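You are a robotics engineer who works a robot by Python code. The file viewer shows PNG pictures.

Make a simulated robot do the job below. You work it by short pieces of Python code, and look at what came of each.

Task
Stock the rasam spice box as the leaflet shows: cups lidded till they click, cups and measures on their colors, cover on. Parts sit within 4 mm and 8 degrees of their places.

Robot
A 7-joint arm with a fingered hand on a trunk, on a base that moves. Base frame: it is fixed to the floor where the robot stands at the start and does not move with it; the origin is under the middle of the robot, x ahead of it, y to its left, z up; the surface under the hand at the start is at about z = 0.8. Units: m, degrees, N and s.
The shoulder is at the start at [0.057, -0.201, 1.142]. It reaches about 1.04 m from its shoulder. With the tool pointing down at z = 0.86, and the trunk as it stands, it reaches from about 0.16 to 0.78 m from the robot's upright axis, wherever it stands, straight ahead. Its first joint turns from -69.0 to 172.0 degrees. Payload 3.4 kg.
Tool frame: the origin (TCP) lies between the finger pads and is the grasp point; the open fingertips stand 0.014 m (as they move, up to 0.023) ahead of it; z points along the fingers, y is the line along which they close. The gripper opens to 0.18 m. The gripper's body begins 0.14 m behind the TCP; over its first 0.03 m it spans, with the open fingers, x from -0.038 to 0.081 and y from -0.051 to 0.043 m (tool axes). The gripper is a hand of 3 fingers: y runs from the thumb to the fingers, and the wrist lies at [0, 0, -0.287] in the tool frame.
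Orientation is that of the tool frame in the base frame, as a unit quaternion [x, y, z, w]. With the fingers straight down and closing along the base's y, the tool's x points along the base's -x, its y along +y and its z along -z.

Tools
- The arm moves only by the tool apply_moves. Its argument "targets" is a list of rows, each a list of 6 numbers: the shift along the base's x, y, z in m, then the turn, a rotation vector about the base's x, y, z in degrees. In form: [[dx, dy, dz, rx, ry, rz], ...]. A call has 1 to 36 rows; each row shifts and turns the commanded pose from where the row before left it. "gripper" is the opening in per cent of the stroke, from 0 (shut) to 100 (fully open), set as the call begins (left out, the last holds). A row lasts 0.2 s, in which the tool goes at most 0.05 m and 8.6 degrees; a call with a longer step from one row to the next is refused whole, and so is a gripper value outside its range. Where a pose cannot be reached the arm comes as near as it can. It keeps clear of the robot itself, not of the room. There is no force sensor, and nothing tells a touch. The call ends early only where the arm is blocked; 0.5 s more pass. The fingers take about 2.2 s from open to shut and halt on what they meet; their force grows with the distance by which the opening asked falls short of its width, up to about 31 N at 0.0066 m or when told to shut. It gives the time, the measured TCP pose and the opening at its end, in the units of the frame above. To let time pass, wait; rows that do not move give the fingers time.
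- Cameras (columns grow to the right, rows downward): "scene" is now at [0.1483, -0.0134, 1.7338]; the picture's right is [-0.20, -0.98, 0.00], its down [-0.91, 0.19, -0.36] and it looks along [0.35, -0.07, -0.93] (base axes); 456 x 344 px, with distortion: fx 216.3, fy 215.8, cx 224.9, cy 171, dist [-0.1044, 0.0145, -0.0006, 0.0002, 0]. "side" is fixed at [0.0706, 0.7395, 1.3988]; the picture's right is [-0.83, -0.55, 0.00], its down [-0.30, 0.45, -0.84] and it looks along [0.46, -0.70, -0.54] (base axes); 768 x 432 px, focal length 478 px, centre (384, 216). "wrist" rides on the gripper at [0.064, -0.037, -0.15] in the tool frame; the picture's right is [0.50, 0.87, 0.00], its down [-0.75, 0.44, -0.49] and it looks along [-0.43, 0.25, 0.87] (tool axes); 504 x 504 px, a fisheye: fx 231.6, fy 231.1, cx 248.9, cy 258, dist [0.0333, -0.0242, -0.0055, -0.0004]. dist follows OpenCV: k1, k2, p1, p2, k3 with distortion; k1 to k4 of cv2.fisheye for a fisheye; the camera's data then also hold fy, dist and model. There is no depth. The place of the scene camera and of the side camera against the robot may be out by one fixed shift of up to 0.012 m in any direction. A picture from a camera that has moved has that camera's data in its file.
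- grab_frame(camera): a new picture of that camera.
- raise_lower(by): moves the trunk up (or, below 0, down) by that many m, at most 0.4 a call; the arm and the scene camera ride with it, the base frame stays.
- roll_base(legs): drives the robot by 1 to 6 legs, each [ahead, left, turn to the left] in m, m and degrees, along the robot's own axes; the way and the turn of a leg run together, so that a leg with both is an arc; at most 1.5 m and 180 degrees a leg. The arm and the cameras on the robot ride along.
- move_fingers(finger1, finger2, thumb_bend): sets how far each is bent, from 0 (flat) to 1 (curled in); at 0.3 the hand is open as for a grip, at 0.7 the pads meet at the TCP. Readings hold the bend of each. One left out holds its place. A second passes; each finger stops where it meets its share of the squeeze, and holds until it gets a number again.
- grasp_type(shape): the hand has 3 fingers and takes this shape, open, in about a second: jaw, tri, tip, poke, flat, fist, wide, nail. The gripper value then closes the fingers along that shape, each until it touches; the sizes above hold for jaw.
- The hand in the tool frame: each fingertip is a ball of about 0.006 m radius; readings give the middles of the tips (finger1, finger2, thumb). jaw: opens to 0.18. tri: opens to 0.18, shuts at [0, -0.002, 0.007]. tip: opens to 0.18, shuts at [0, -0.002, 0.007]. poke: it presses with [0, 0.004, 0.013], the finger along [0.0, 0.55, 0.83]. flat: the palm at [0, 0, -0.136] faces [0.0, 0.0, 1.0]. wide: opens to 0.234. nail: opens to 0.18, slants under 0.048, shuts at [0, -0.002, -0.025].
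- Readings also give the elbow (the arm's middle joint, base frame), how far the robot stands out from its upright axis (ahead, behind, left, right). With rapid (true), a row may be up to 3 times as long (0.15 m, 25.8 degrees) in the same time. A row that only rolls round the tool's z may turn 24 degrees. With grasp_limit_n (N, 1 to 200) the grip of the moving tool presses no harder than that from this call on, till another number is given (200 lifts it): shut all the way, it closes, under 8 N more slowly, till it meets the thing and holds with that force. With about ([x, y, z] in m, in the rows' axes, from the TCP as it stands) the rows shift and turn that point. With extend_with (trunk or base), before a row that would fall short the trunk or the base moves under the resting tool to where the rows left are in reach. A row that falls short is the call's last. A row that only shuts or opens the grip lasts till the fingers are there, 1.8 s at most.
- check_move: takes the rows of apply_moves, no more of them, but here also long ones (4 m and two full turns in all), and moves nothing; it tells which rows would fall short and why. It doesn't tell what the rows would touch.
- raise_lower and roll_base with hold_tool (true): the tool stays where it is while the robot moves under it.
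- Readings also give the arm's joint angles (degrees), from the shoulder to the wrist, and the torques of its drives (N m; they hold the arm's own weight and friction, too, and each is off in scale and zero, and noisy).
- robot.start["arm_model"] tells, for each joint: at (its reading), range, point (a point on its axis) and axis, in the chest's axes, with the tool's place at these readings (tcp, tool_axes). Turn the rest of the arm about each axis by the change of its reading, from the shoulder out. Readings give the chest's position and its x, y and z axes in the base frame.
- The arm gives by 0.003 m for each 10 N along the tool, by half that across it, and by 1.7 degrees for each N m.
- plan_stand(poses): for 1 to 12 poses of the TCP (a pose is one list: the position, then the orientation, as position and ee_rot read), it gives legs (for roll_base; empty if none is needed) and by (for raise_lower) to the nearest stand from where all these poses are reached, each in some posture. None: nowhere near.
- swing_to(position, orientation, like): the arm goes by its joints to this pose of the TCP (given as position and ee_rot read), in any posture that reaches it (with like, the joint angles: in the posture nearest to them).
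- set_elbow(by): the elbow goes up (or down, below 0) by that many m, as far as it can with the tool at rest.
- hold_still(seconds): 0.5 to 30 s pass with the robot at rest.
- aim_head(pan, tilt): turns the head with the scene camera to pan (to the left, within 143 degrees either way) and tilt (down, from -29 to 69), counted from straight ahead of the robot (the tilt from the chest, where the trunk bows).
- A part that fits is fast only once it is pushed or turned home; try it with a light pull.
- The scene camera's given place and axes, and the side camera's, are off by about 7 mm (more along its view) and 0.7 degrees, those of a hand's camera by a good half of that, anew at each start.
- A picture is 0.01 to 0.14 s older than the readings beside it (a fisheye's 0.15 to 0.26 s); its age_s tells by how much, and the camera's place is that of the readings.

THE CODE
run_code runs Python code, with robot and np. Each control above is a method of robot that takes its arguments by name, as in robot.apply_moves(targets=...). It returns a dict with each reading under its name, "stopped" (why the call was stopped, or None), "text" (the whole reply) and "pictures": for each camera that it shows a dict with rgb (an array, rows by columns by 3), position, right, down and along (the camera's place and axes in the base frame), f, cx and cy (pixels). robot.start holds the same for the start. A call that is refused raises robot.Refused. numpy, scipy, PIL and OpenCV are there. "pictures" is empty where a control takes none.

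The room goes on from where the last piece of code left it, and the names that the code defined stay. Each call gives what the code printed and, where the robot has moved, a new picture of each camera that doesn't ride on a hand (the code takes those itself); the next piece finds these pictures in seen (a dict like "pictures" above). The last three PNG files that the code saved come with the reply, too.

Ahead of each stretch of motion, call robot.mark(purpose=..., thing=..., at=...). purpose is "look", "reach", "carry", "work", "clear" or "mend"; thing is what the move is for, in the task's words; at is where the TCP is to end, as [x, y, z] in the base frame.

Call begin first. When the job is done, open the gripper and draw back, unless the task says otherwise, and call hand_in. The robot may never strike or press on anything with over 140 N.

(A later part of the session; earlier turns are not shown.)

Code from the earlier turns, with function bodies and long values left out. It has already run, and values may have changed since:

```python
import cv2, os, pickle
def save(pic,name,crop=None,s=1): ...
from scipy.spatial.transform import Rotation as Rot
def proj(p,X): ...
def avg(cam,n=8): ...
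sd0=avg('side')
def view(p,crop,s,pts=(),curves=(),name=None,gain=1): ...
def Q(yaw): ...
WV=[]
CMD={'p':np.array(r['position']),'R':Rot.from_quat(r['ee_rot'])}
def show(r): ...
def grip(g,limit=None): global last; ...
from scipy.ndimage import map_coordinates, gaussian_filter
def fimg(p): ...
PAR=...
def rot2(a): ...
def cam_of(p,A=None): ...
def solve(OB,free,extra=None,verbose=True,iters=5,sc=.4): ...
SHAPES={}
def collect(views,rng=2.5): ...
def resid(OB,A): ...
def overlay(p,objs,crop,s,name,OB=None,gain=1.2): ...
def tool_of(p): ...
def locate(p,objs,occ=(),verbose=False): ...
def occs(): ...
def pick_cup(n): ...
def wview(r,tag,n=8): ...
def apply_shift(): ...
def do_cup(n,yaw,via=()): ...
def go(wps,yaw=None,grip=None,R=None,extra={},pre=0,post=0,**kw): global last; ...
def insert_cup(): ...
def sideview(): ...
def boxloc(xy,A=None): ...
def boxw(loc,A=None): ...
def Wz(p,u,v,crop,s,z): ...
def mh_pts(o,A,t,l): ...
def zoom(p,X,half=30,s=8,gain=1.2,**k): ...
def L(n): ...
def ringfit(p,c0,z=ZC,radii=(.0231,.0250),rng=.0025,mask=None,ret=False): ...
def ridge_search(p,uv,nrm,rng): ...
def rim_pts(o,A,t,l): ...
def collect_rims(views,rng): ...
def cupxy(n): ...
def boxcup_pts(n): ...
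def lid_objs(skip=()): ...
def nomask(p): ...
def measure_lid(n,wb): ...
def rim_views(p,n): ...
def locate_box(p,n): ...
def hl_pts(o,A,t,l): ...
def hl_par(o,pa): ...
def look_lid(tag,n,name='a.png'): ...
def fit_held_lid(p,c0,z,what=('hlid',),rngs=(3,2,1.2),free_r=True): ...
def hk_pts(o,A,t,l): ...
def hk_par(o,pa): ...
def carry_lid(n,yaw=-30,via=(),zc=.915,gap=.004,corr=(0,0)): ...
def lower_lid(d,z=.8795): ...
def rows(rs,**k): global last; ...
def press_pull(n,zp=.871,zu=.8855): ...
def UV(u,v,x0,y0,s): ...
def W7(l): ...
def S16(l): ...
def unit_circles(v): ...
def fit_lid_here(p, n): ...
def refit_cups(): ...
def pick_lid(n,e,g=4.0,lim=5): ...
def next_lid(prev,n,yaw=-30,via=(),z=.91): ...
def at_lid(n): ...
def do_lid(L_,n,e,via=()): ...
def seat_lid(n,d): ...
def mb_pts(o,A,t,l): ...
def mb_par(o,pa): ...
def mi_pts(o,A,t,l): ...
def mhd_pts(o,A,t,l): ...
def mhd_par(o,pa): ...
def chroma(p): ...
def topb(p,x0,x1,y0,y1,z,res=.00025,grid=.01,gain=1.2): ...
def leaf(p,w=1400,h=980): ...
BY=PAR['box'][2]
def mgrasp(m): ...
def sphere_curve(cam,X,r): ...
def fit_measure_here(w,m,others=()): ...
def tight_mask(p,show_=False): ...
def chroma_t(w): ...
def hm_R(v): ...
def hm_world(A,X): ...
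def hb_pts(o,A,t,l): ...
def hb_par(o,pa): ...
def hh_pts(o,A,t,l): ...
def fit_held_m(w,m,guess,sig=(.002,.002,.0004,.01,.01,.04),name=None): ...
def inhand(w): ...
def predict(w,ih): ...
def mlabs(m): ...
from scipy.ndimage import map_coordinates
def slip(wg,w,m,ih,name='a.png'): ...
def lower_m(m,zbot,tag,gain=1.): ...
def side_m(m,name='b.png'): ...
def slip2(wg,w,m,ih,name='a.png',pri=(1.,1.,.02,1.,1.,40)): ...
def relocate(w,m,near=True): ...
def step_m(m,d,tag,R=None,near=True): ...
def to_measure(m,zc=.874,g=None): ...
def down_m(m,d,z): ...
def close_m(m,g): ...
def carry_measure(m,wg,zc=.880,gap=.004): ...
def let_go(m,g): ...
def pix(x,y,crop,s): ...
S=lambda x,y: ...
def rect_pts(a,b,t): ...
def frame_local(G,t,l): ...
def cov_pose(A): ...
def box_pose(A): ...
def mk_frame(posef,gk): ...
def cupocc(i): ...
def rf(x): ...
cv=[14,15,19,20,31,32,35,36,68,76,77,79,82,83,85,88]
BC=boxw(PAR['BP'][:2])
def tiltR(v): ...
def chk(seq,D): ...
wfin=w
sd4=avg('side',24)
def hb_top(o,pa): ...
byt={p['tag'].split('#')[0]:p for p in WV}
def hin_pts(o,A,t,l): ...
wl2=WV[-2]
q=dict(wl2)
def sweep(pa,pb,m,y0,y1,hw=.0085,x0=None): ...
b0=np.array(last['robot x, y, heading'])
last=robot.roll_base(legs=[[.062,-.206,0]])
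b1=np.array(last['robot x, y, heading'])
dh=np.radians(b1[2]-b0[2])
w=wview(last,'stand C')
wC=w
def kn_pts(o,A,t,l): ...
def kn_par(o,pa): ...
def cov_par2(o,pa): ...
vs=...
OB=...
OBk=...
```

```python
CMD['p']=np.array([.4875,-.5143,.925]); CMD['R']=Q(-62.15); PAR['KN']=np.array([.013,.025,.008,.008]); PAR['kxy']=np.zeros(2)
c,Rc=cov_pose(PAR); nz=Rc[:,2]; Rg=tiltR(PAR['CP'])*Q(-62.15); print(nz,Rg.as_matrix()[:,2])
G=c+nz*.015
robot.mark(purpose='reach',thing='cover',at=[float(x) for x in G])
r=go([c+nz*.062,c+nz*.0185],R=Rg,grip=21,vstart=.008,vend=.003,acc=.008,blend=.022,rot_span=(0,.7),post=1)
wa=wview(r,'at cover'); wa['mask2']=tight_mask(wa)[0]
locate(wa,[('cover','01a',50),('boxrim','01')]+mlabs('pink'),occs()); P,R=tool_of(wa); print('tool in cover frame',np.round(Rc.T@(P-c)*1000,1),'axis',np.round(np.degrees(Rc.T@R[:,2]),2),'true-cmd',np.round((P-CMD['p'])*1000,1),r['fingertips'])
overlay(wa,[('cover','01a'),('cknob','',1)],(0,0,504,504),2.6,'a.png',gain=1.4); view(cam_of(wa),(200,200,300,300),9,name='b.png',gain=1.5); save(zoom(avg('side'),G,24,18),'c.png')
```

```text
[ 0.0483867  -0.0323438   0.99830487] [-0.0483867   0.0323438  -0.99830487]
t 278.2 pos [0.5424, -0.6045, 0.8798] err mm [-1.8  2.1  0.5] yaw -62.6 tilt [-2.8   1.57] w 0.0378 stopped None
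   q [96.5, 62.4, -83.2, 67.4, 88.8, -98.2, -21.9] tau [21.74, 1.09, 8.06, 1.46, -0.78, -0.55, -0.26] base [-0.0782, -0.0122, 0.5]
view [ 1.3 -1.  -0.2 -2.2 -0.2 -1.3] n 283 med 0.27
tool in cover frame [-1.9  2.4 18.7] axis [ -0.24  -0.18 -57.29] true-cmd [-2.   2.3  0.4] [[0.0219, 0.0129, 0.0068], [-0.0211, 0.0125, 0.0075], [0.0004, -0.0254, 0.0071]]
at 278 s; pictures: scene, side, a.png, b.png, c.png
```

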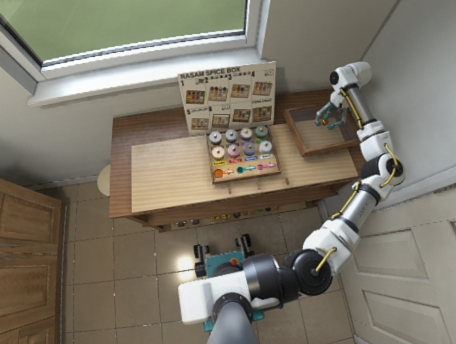

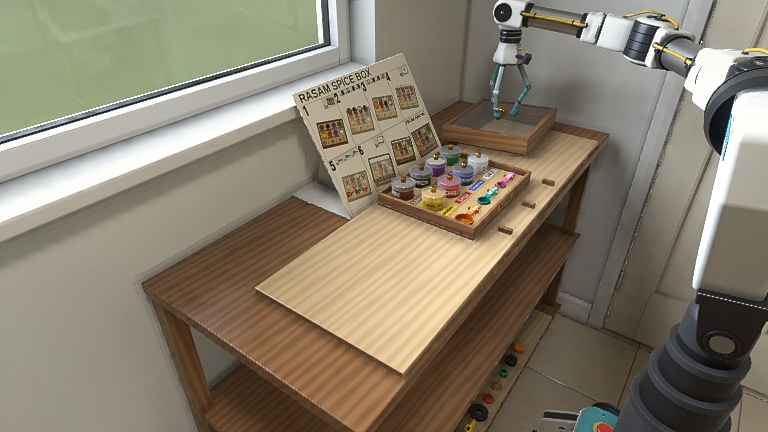

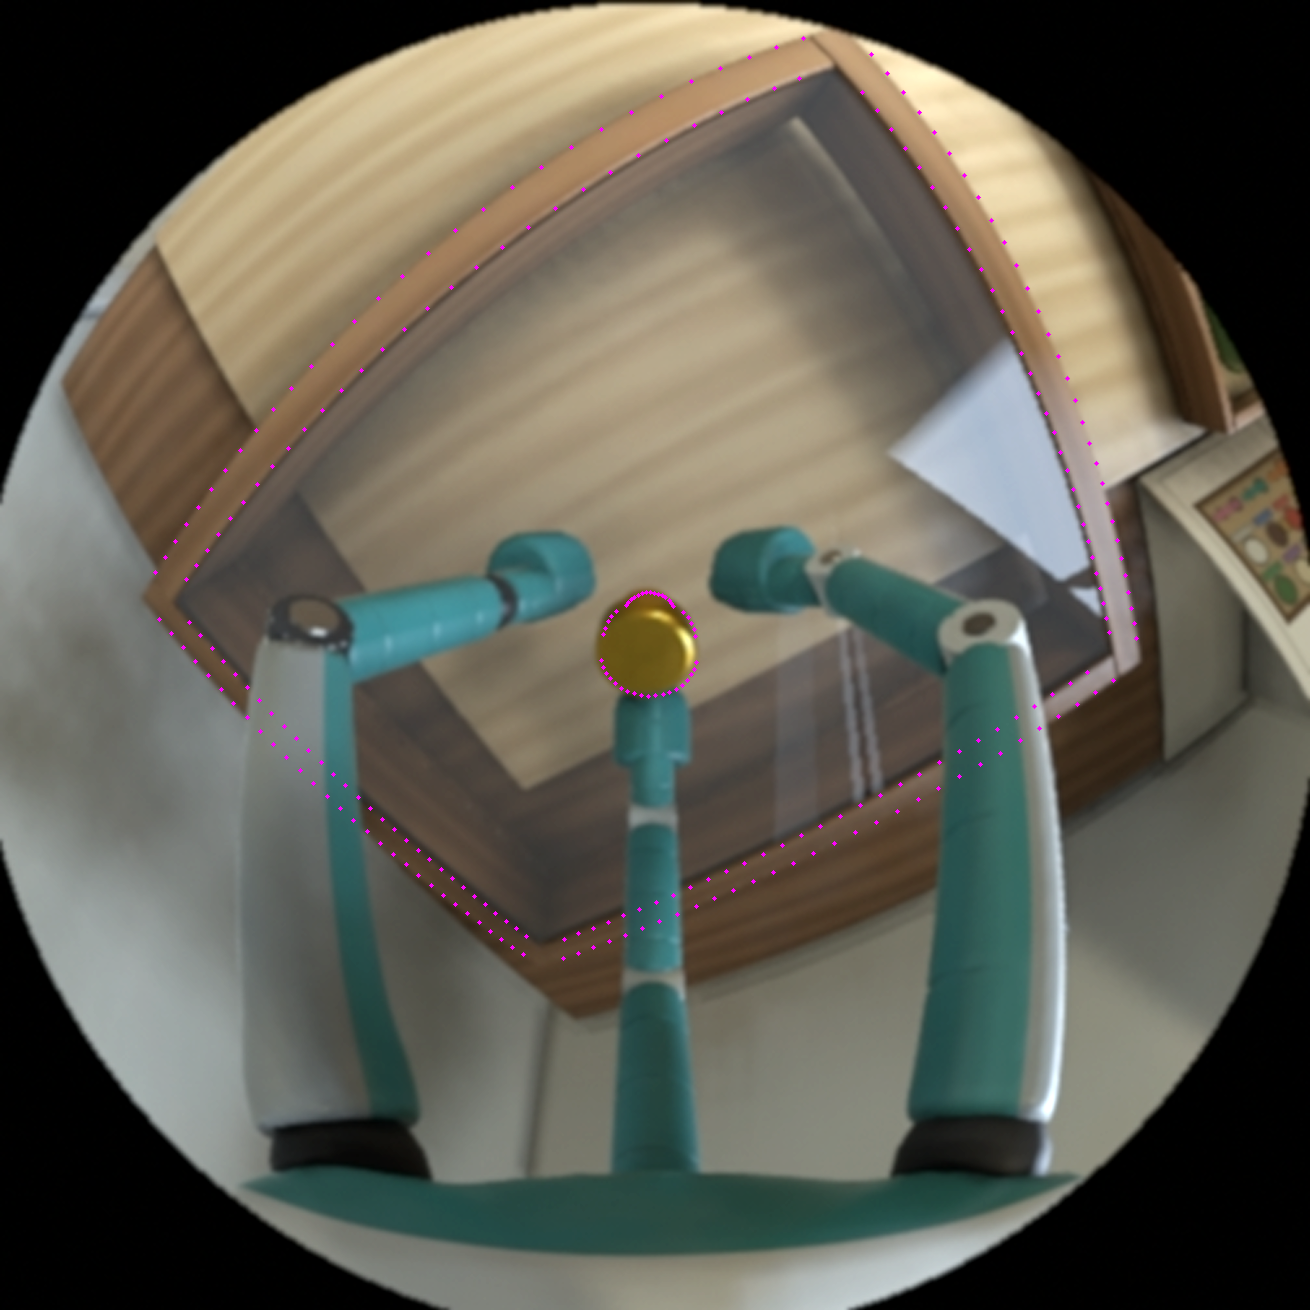

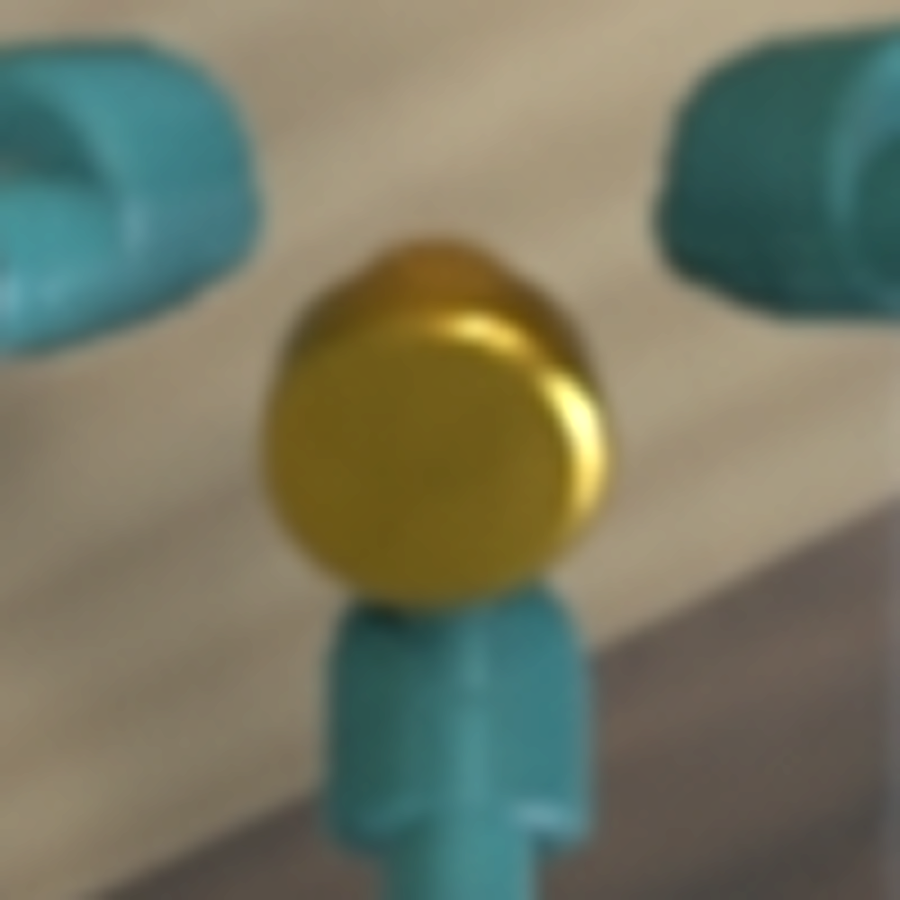

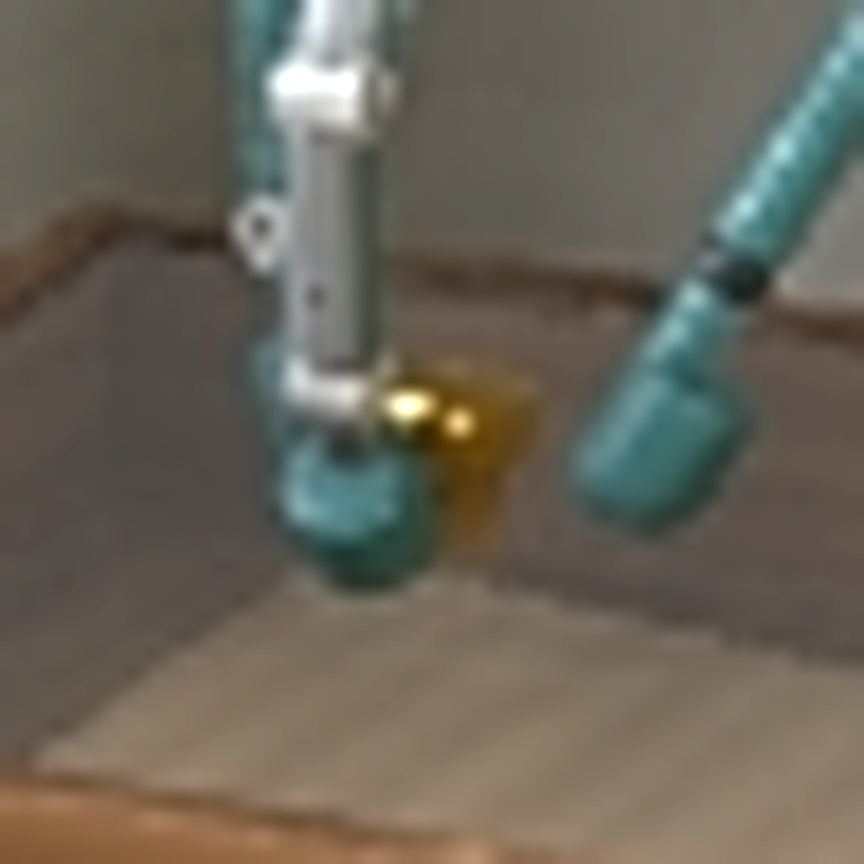

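```python
vs=[(WV[i],[('cover','012a')],cupocc(i)) for i in cv]+[(wC,[('cover','01a',50),('boxrim','01')]+mlabs('pink'),occs())]*3+[(wa,[('cover','01a',60),('boxrim','01')],occs())]*4+[(wfin,[('cover','012a')])]+[(sd0,[('cover','02a',50)])]*2
for rng in (1.5,1.2,1.):
    OB=collect(vs,rng); solve(OB,['CP','CG','v'+wC['tag'],'v'+wa['tag']],verbose=rng==1.)
print(np.degrees(PAR['CP'][3:])); PAR['KN']=np.array([.014,.025,.008,.008])
for rng in (2.,1.5,1.):
    OBk=collect([(wC,[('cknob','',1)]),(wa,[('cknob','',1)]),(wa,[('cknob','',1)]),(WV[76],[('cknob','',1)])],rng); solve(OBk,['KN','kxy','kz'],verbose=rng==1.,extra=lambda A:np.r_[A['kxy']/.001,A['kz']/.002,(A['KN']-[.014,.025,.008,.008])/.002])
c,Rc=cov_pose(PAR); P,R=tool_of(wa); e=Rc.T@(P-c); print('tool in cover frame',np.round(e*1000,1),'axis',np.round(np.degrees(Rc.T@R[:,2]),2))
save(np.hstack([overlay(wC,[('cknob','',1)],(178,273,238,333),11,None,OBk,gain=1.5),overlay(wa,[('cknob','',1)],(220,218,280,278),11,None,OBk,gain=1.5)]),'b.png')
```

```text
CP [ 543.8 -607.5  860.1   34.5   43.7   43.7] +- [0.1 0.2 0.1 0.5 0.6 0.5]
CG [124.6 154.9  44.1  12.6] +- [0.1 0.1 0.1 0. ]
median |res| 0.211
[1.97544197 2.50245277 2.50445127]
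KN [13.6 22.8  9.   9.1] +- [0.1 0.5 0.7 0.3]
kxy [ 0.2 -0.9] +- [0.2 0.2]
kz [-1.1] +- [0.4]
median |res| 0.127
tool in cover frame [-1.5  2.9 19.2] axis [ -0.49  -0.21 -57.29]
at 278 s; pictures: b.png
```

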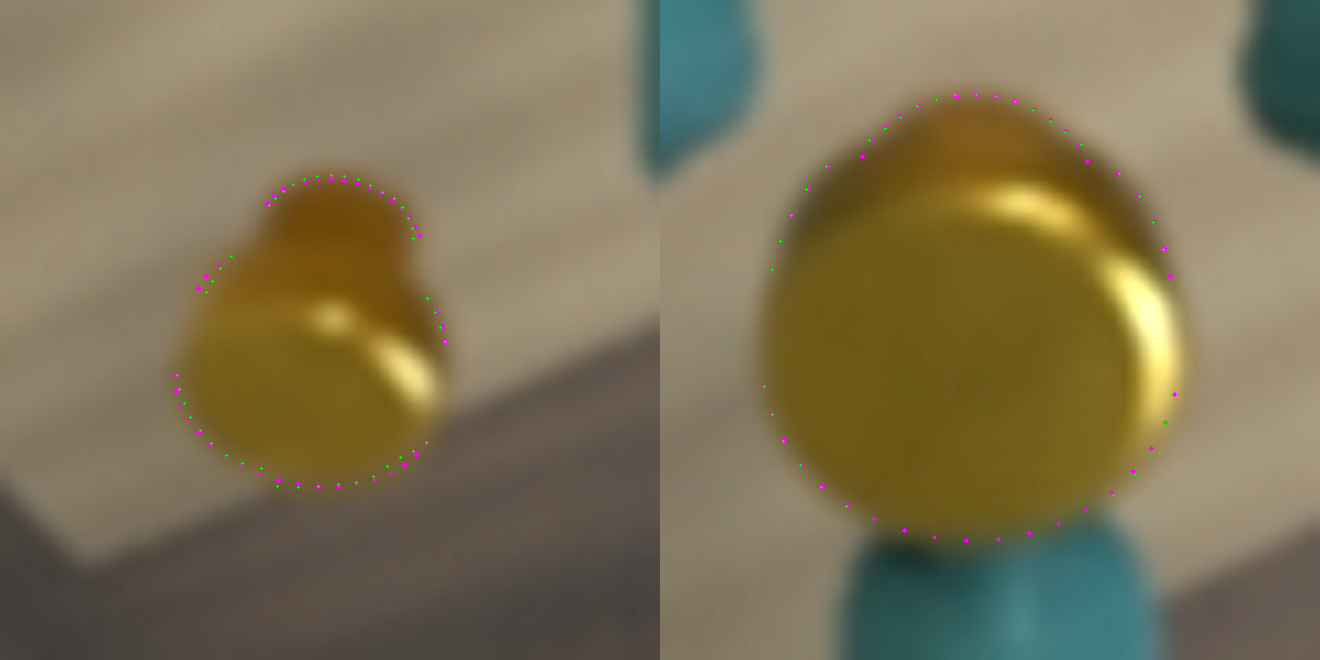

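```python
d=Rc@(np.array([.0001,-.0004,.0146])-e)
r=go(CMD['p']+d,vstart=.003,vend=.002,vmax=.003)
r=grip(5,9)
def fit_cover(w,free_view=None,prior=(.003,.003,.003,.03,.03,.03),rngs=(3,1.5,1.),extra_views=(),verbose=True):
    w['mask2']=tight_mask(w)[0]; g=PAR['CP'].copy()
    for rng in rngs:
        OB=collect([(w,[('cover','01a',60),('cknob','')])]+list(extra_views),rng); solve(OB,['CP'],verbose=False,iters=3,extra=lambda A:(A['CP']-g)/np.array(prior))
    c,Rc=cov_pose(PAR); P,R=tool_of(w); res=np.concatenate(resid(OB,PAR))
    if verbose: print('cover: box-centre off',np.round((boxloc(c[:2])-PAR['BP'][:2])*1000,1),'top z %.1f'%(c[2]*1000),'rx,ry,yaw-box',np.round(np.degrees(PAR['CP'][3:]-[0,0,BY]),2),'| tool in cover',np.round(Rc.T@(P-c)*1000,1),'axis',np.round(np.degrees(Rc.T@R[:,2])[:2],2),'n',len(res),'med %.2f'%np.median(np.abs(res)))
    return OB
CP0=PAR['CP'].copy()
wg=wview(r,'grip cover'); wg['mask2']=tight_mask(wg)[0]; OB=fit_cover(wg); print(np.round((PAR['CP']-CP0)*1000,1), np.round(np.hypot(*wg['tips'][:,:2].T)*1000,1))
overlay(wg,[('cover','01a'),('cknob','')],(0,0,504,420),2.4,'a.png',OB,gain=1.4); view(cam_of(wg),(200,200,300,300),9,name='b.png',gain=1.5); save(zoom(avg('side'),G,24,18),'c.png')
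```

```text
t 279.1 pos [0.5437, -0.6083, 0.8764] err mm [-2.1  1.4  1.8] yaw -62.6 tilt [-2.9   1.63] w 0.0378 stopped None
   q [96.1, 61.9, -83.2, 66.2, 88.6, -97.8, -22.6] tau [20.91, 0.43, 7.14, 1.14, -0.89, -0.23, -0.32] base [-0.0782, -0.0122, 0.5]
t 280.6 pos [0.5447, -0.6062, 0.8749] err mm [-1.1  3.5  0.3] yaw -62.6 tilt [-2.8   1.57] w 0.02 stopped None
   q [96.0, 62.1, -83.2, 66.4, 88.6, -97.6, -22.5] tau [24.39, 1.24, 9.77, 0.82, -1.05, -0.31, -0.13] base [-0.0782, -0.0122, 0.5]
   tips [[0.0112, 0.0064, 0.0061], [-0.0108, 0.0071, 0.0059], [-0.0006, -0.0134, 0.0056]]
cover: box-centre off [  72.5 -416. ] top z 860.7 rx,ry,yaw-box [1.93 2.32 4.53] | tool in cover [ 0.4 -0.3 13.8] axis [-0.53 -0.13] n 348 med 0.20
[ 0.5 -0.9  0.5 -0.8 -3.2  0. ] [12.9 12.9 13.4]
at 281 s; pictures: scene, side, a.png, b.png, c.png
```

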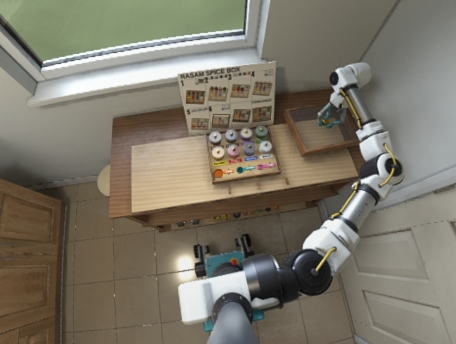

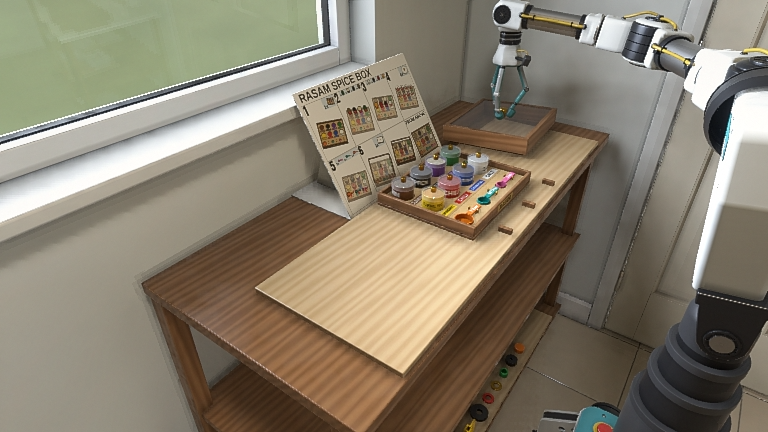

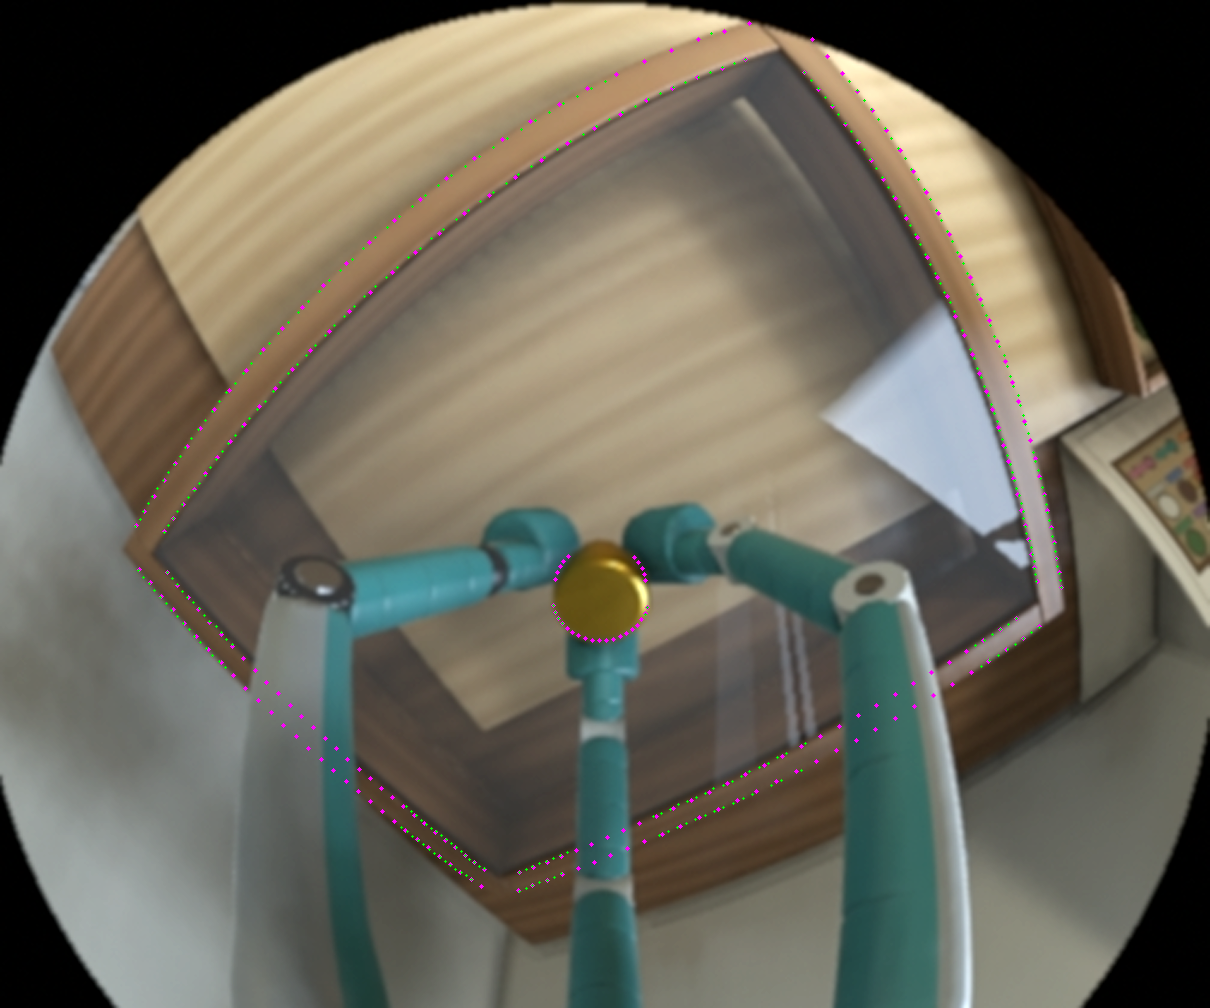

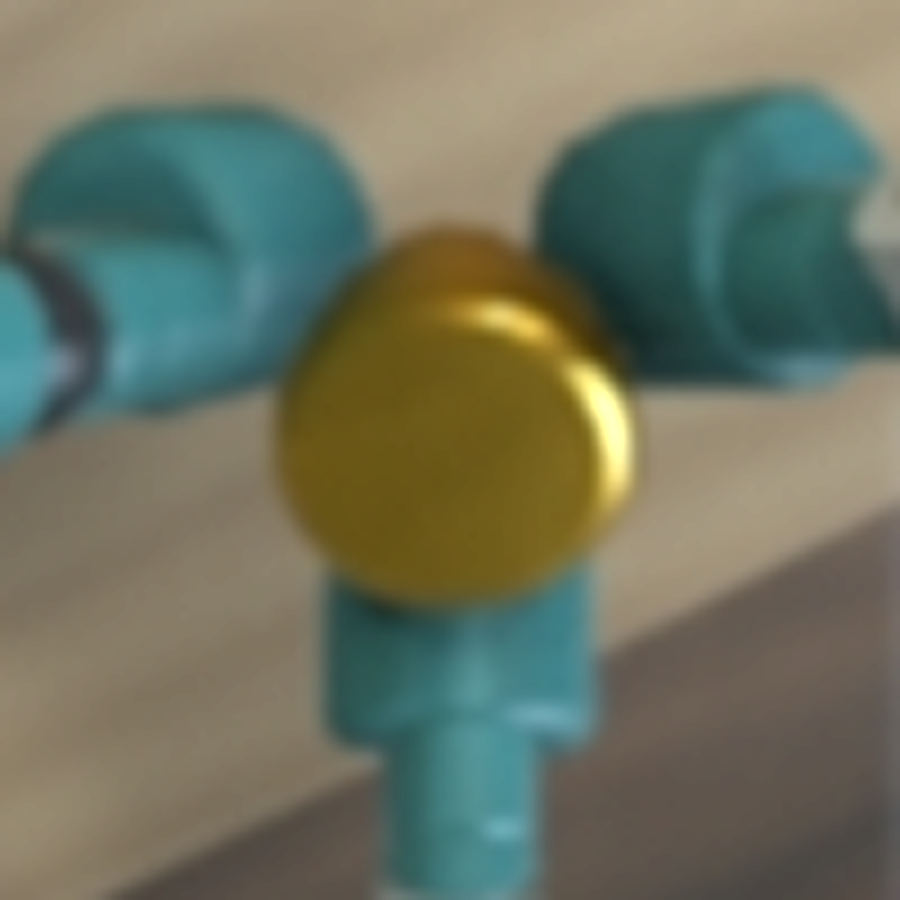

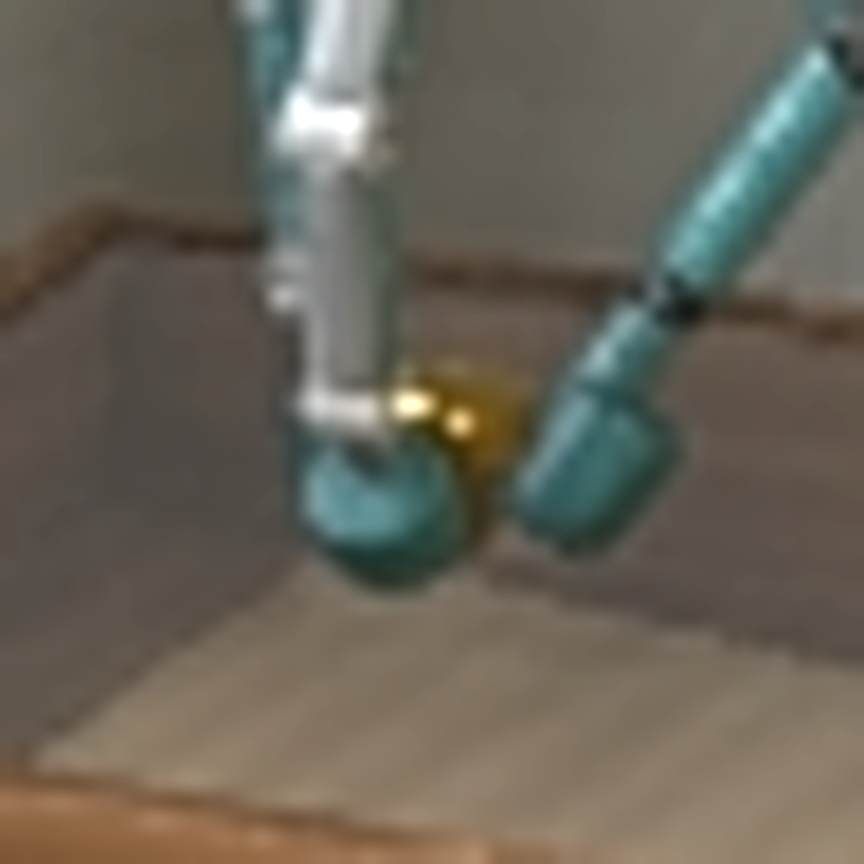

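```python
def cov_inhand(w): P,R=tool_of(w); c,Rc=cov_pose(PAR); return R.T@(c-P),R.T@Rc
def cov_predict(w,ih): P,R=tool_of(w); PAR['CP']=np.r_[P+R@ih[0],Rot.from_matrix(R@ih[1]).as_euler('xyz')]
IH=cov_inhand(wg); c,Rc=cov_pose(PAR)
Rlev=Rot.from_euler('z',PAR['CP'][5]-.015)*Rot.from_matrix(Rc).inv()*CMD['R']
robot.mark(purpose='carry',thing='cover',at=[float(BC[0]),float(BC[1]),.900])
r=go(CMD['p']+[-.002,.001,.026],R=Rlev,vstart=.003,vend=.004,acc=.002,vmax=.007,rot_span=(.15,1),post=1)
w=wview(r,'cover lifted'); cov_predict(w,IH); print('rigid',np.round(PAR['CP'][:3]*1000,1),np.round(np.degrees(PAR['CP'][3:]),2)); s5=avg('side',16)
OB=fit_cover(w,rngs=(5,3,1.5,1.)); print(r['fingertips'])
overlay(w,[('cover','01a'),('cknob','')],(0,0,504,420),2.4,'a.png',OB,gain=1.4); overlay(s5,[('cover','012a')],(430,80,570,170),9,'b.png',gain=1.4)
```

```text
t 282.7 pos [0.5424, -0.6061, 0.9025] err mm [-1.4  2.6  1.9] yaw -63.6 tilt [-0.79 -0.19] w 0.0203 stopped None
   q [97.9, 64.4, -82.0, 71.9, 87.1, -99.0, -18.6] tau [24.25, 0.59, 10.18, 0.57, -1.32, -0.24, -0.29] base [-0.0782, -0.0122, 0.5]
rigid [ 541.5 -608.8  888.1] [-0.06  0.4   1.44]
cover: box-centre off [  69.4 -416.9] top z 887.8 rx,ry,yaw-box [-1.57  3.25  2.5 ] | tool in cover [ 0.1 -0.3 14.1] axis [2.33 1.37] n 346 med 0.17
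[[0.0112, 0.0064, 0.0061], [-0.0106, 0.006, 0.0059], [-0.0006, -0.0134, 0.0056]]
at 283 s; pictures: scene, side, a.png, b.png
```

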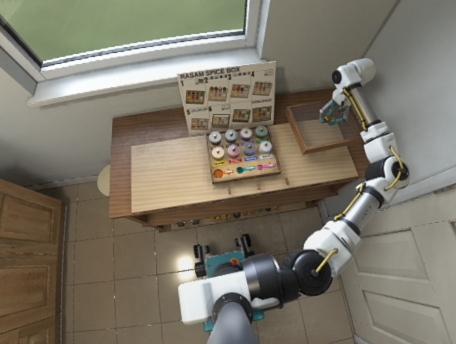

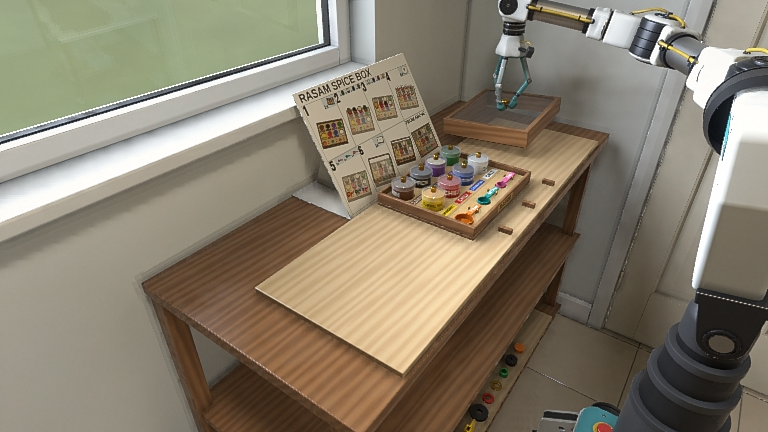

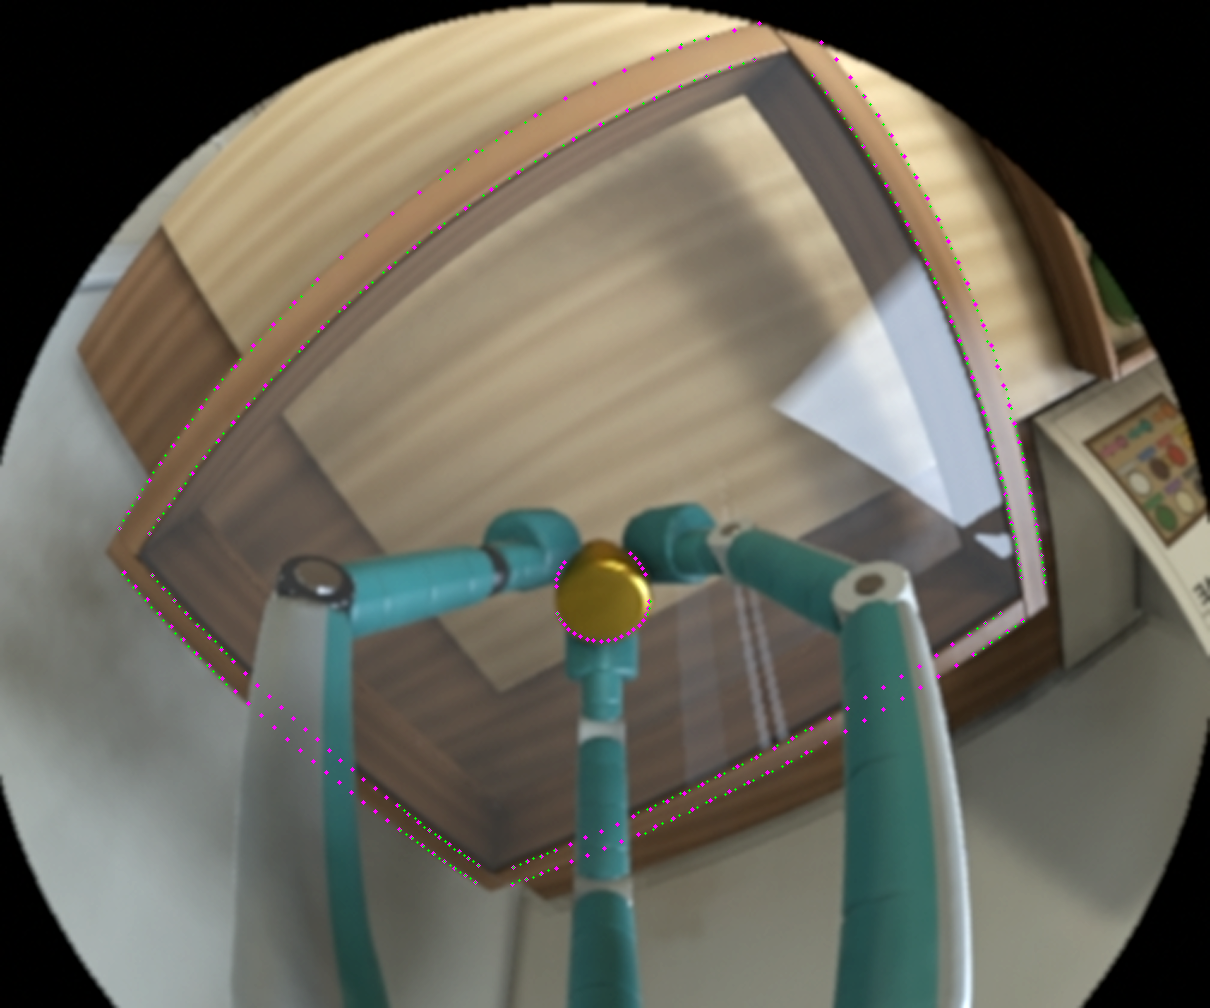

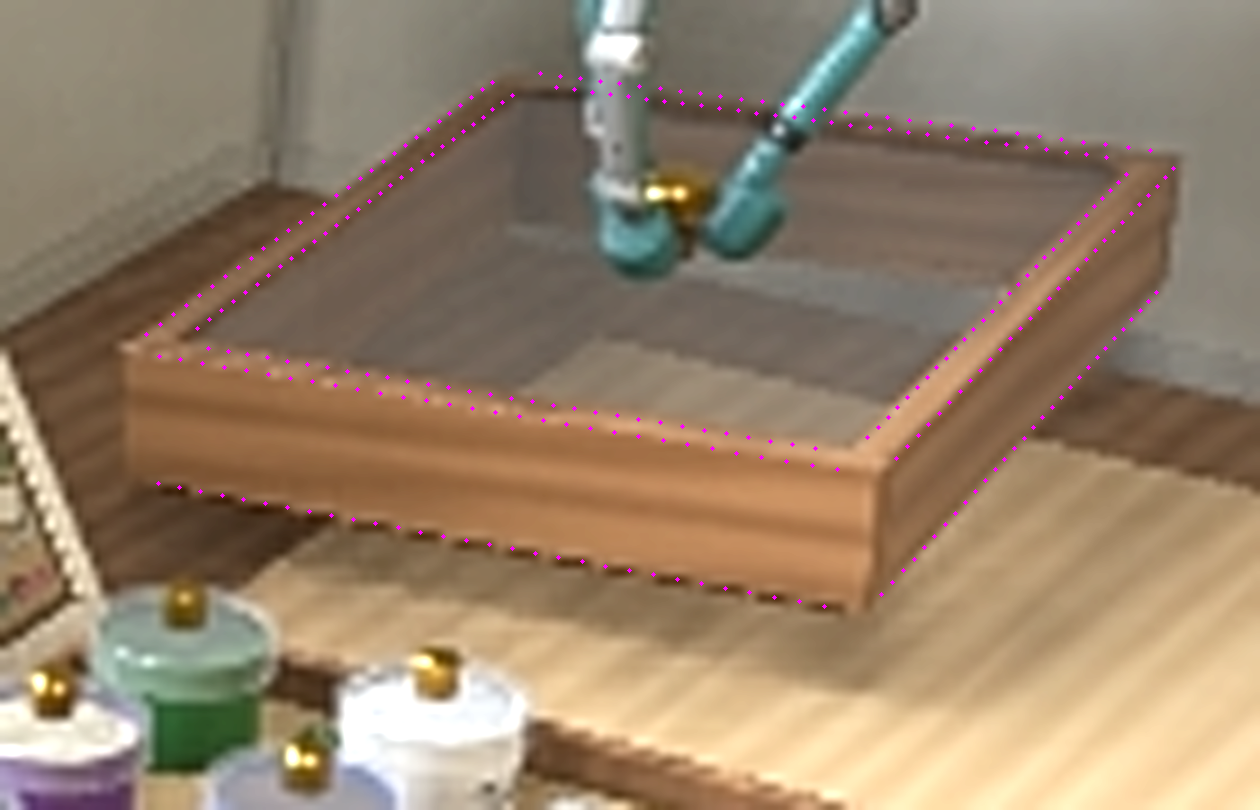

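```python
PAR['lip']=np.array([.051])
def lip_pts(o,A,t,l):
    c,R=cov_pose(A); a,b,H,w_=A['CG']; return c+np.c_[rect_pts(a-w_,b-w_,t),np.full(len(t),-A['lip'][0])]@R.T
SHAPES['lip']=(lip_pts,lambda o,pa:(np.concatenate([s+np.linspace(.05,.95,40) for s in range(4)]),np.zeros(160)))
for rng in (3,2,1.2):
    OBl=collect([(w,[('lip','')])],rng); solve(OBl,['lip'],verbose=rng==1.2)
overlay(w,[('lip','')],(30,0,470,380),3,'a.png',OBl,gain=1.6)
view(cam_of(s5),(440,125,540,155),14,name='b.png',gain=1.4); wL=w; IH=cov_inhand(w)
```

```text
lip [51.6] +- [0.2]
median |res| 0.282
at 283 s; pictures: a.png, b.png
```

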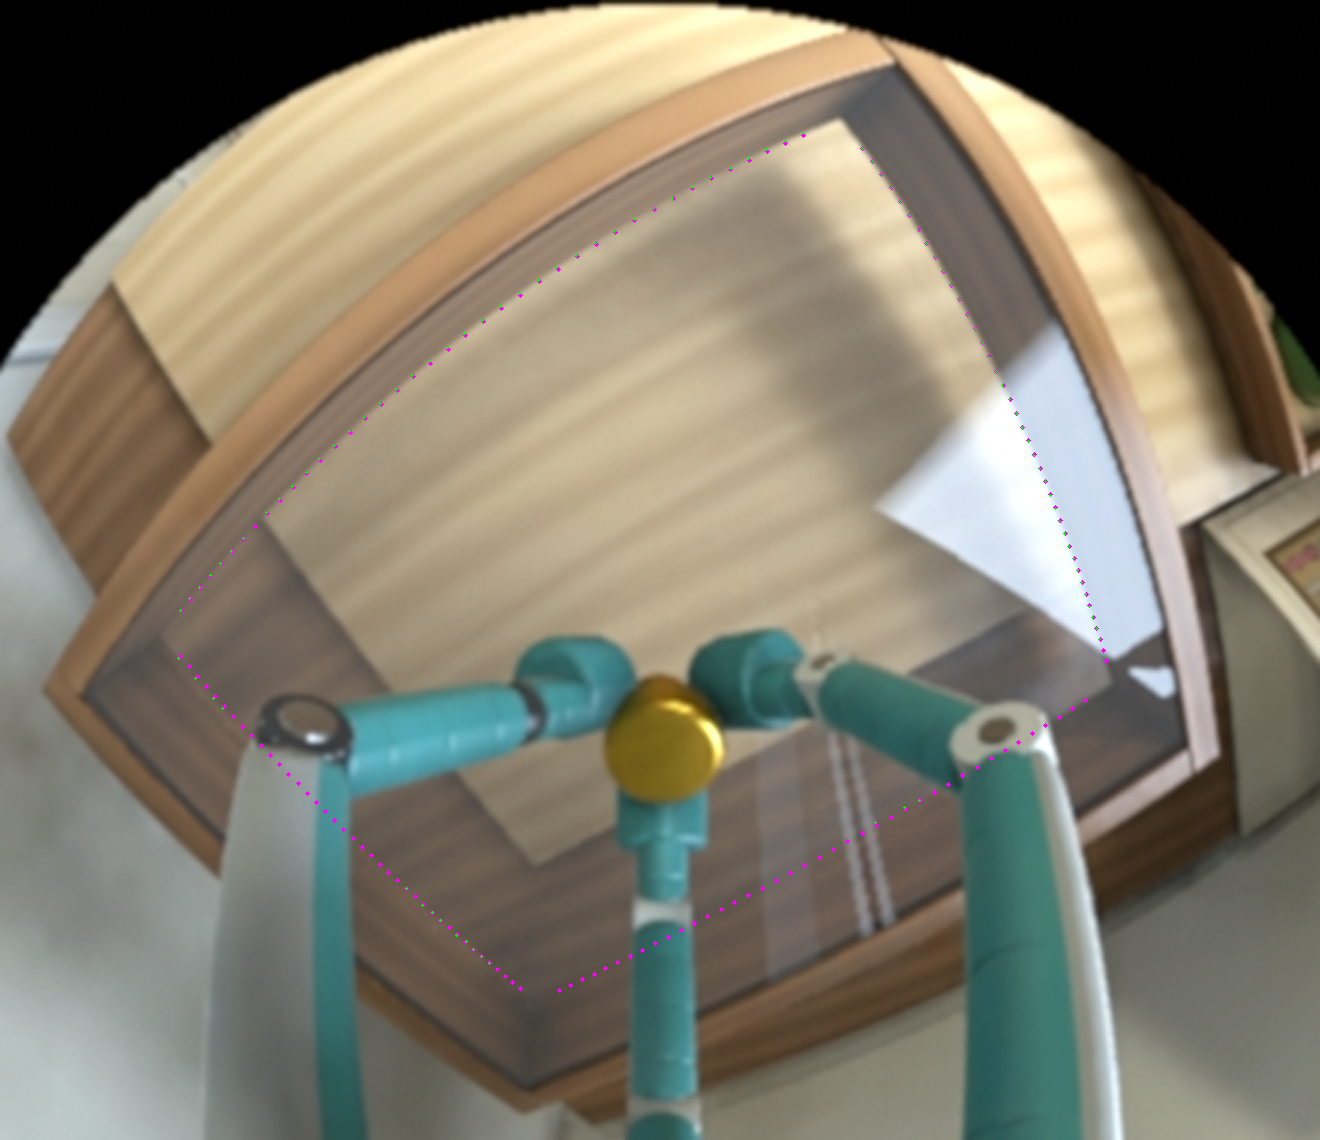

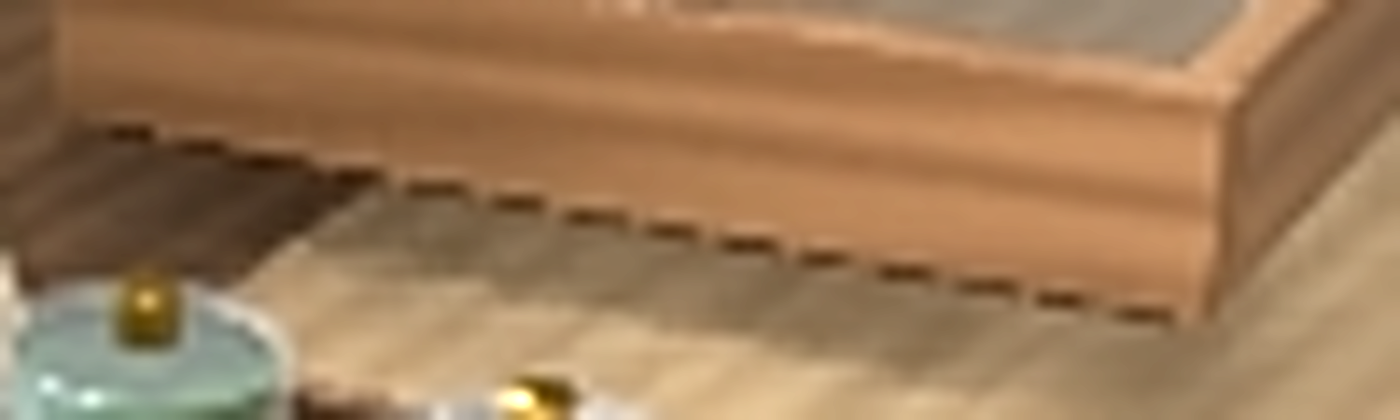

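```python
def cover_to(w,ztop,gain=1.,dxy=(0,0)):
    c,Rc=cov_pose(PAR); P,R=tool_of(w); dR=Rot.from_euler('z',BY+PAR['BP'][3])*Rot.from_matrix(Rc).inv(); dR=Rot.from_rotvec(dR.as_rotvec()*gain)
    Pn=np.r_[BC+np.array(dxy),ztop]-dR.apply(c-P); print('shift',np.round((Pn-P)*1000,1),'turn',np.round(dR.as_rotvec(degrees=True),2)); return CMD['p']+Pn-P,dR*CMD['R']
def cover_look(r,tag,ih,rngs=(4,2.5,1.5,1.)):
    w=wview(r,tag); w['mask2']=tight_mask(w)[0]; cov_predict(w,ih); fit_cover(w,rngs=rngs,verbose=False); ih2=cov_inhand(w)
    c,Rc=cov_pose(PAR); q=dict(w); mk=w['mask2'].copy(); a,b,H,wd=PAR['CG']; t=np.linspace(0,4,200,endpoint=False)
    ins=np.zeros_like(mk); cv2.fillPoly(ins,[np.round(proj(cam_of(w),c+np.c_[rect_pts(a-wd-.003,b-wd-.003,t),np.full(200,-PAR['lip'][0])]@Rc.T)).astype(np.int32)],1); mk[ins==0]=1
    cv2.circle(mk,tuple(np.round(proj(cam_of(w),c+Rc[:,2]*.015)).astype(int).tolist()),27,1,-1); q['mask2']=mk
    OB0=locate(q,mlabs('pink')+[('boxrim','01')],occs()); cov_predict(w,ih2); OB=fit_cover(w,rngs=(1.2,1.)); print('true-cmd',np.round((tool_of(w)[0]-CMD['p'])*1000,1),r['fingertips'])
    overlay(q,[('cover','01a'),('boxrim','01')]+mlabs('pink'),(0,0,504,420),2.6,'a.png',OB0,gain=1.3)
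    s=avg('side',16); overlay(s,[('cover','02a'),('boxrim','0a')],(365,95,545,250),7,'b.png',gain=1.25); return w,s,cov_inhand(w)
Pn,Rn=cover_to(wL,.933)
r=go([[.503,-.590,.960],[Pn[0],Pn[1]-.02,.960],Pn],R=Rn,vstart=.005,vend=.003,acc=.005,vmax=.035,blend=.04,rot_span=(0,.3),post=2)
w,s,IH=cover_look(r,'cover over box',IH)
```

```text
shift [-55.4 418.7  45.2] turn [ 1.53 -3.27 -2.52]
t 287.9 pos [0.4871, -0.1891, 0.9471] err mm [-1.3  0.9  1.3] yaw -65.8 tilt [2.62 1.31] w 0.0195 stopped None
   q [100.9, 49.2, -79.8, 118.0, 96.0, -98.4, 45.6] tau [25.12, -0.35, 11.25, -0.98, -1.58, -0.22, -0.24] base [-0.0782, -0.0122, 0.5]
view [ 1.6 -0.6 -0.  -0.8 -1.7 -0.8] n 216 med 0.18
cover: box-centre off [0.9 1.7] top z 931.0 rx,ry,yaw-box [-0.25 -0.95  1.37] | tool in cover [ 0.8 -0.2 14.3] axis [1.66 1.71] n 353 med 0.20
true-cmd [-0.3  1.5 -0.5] [[0.0103, 0.0053, 0.0061], [-0.0106, 0.006, 0.0059], [-0.0005, -0.0153, 0.0059]]
at 288 s; pictures: scene, side, a.png, b.png
```

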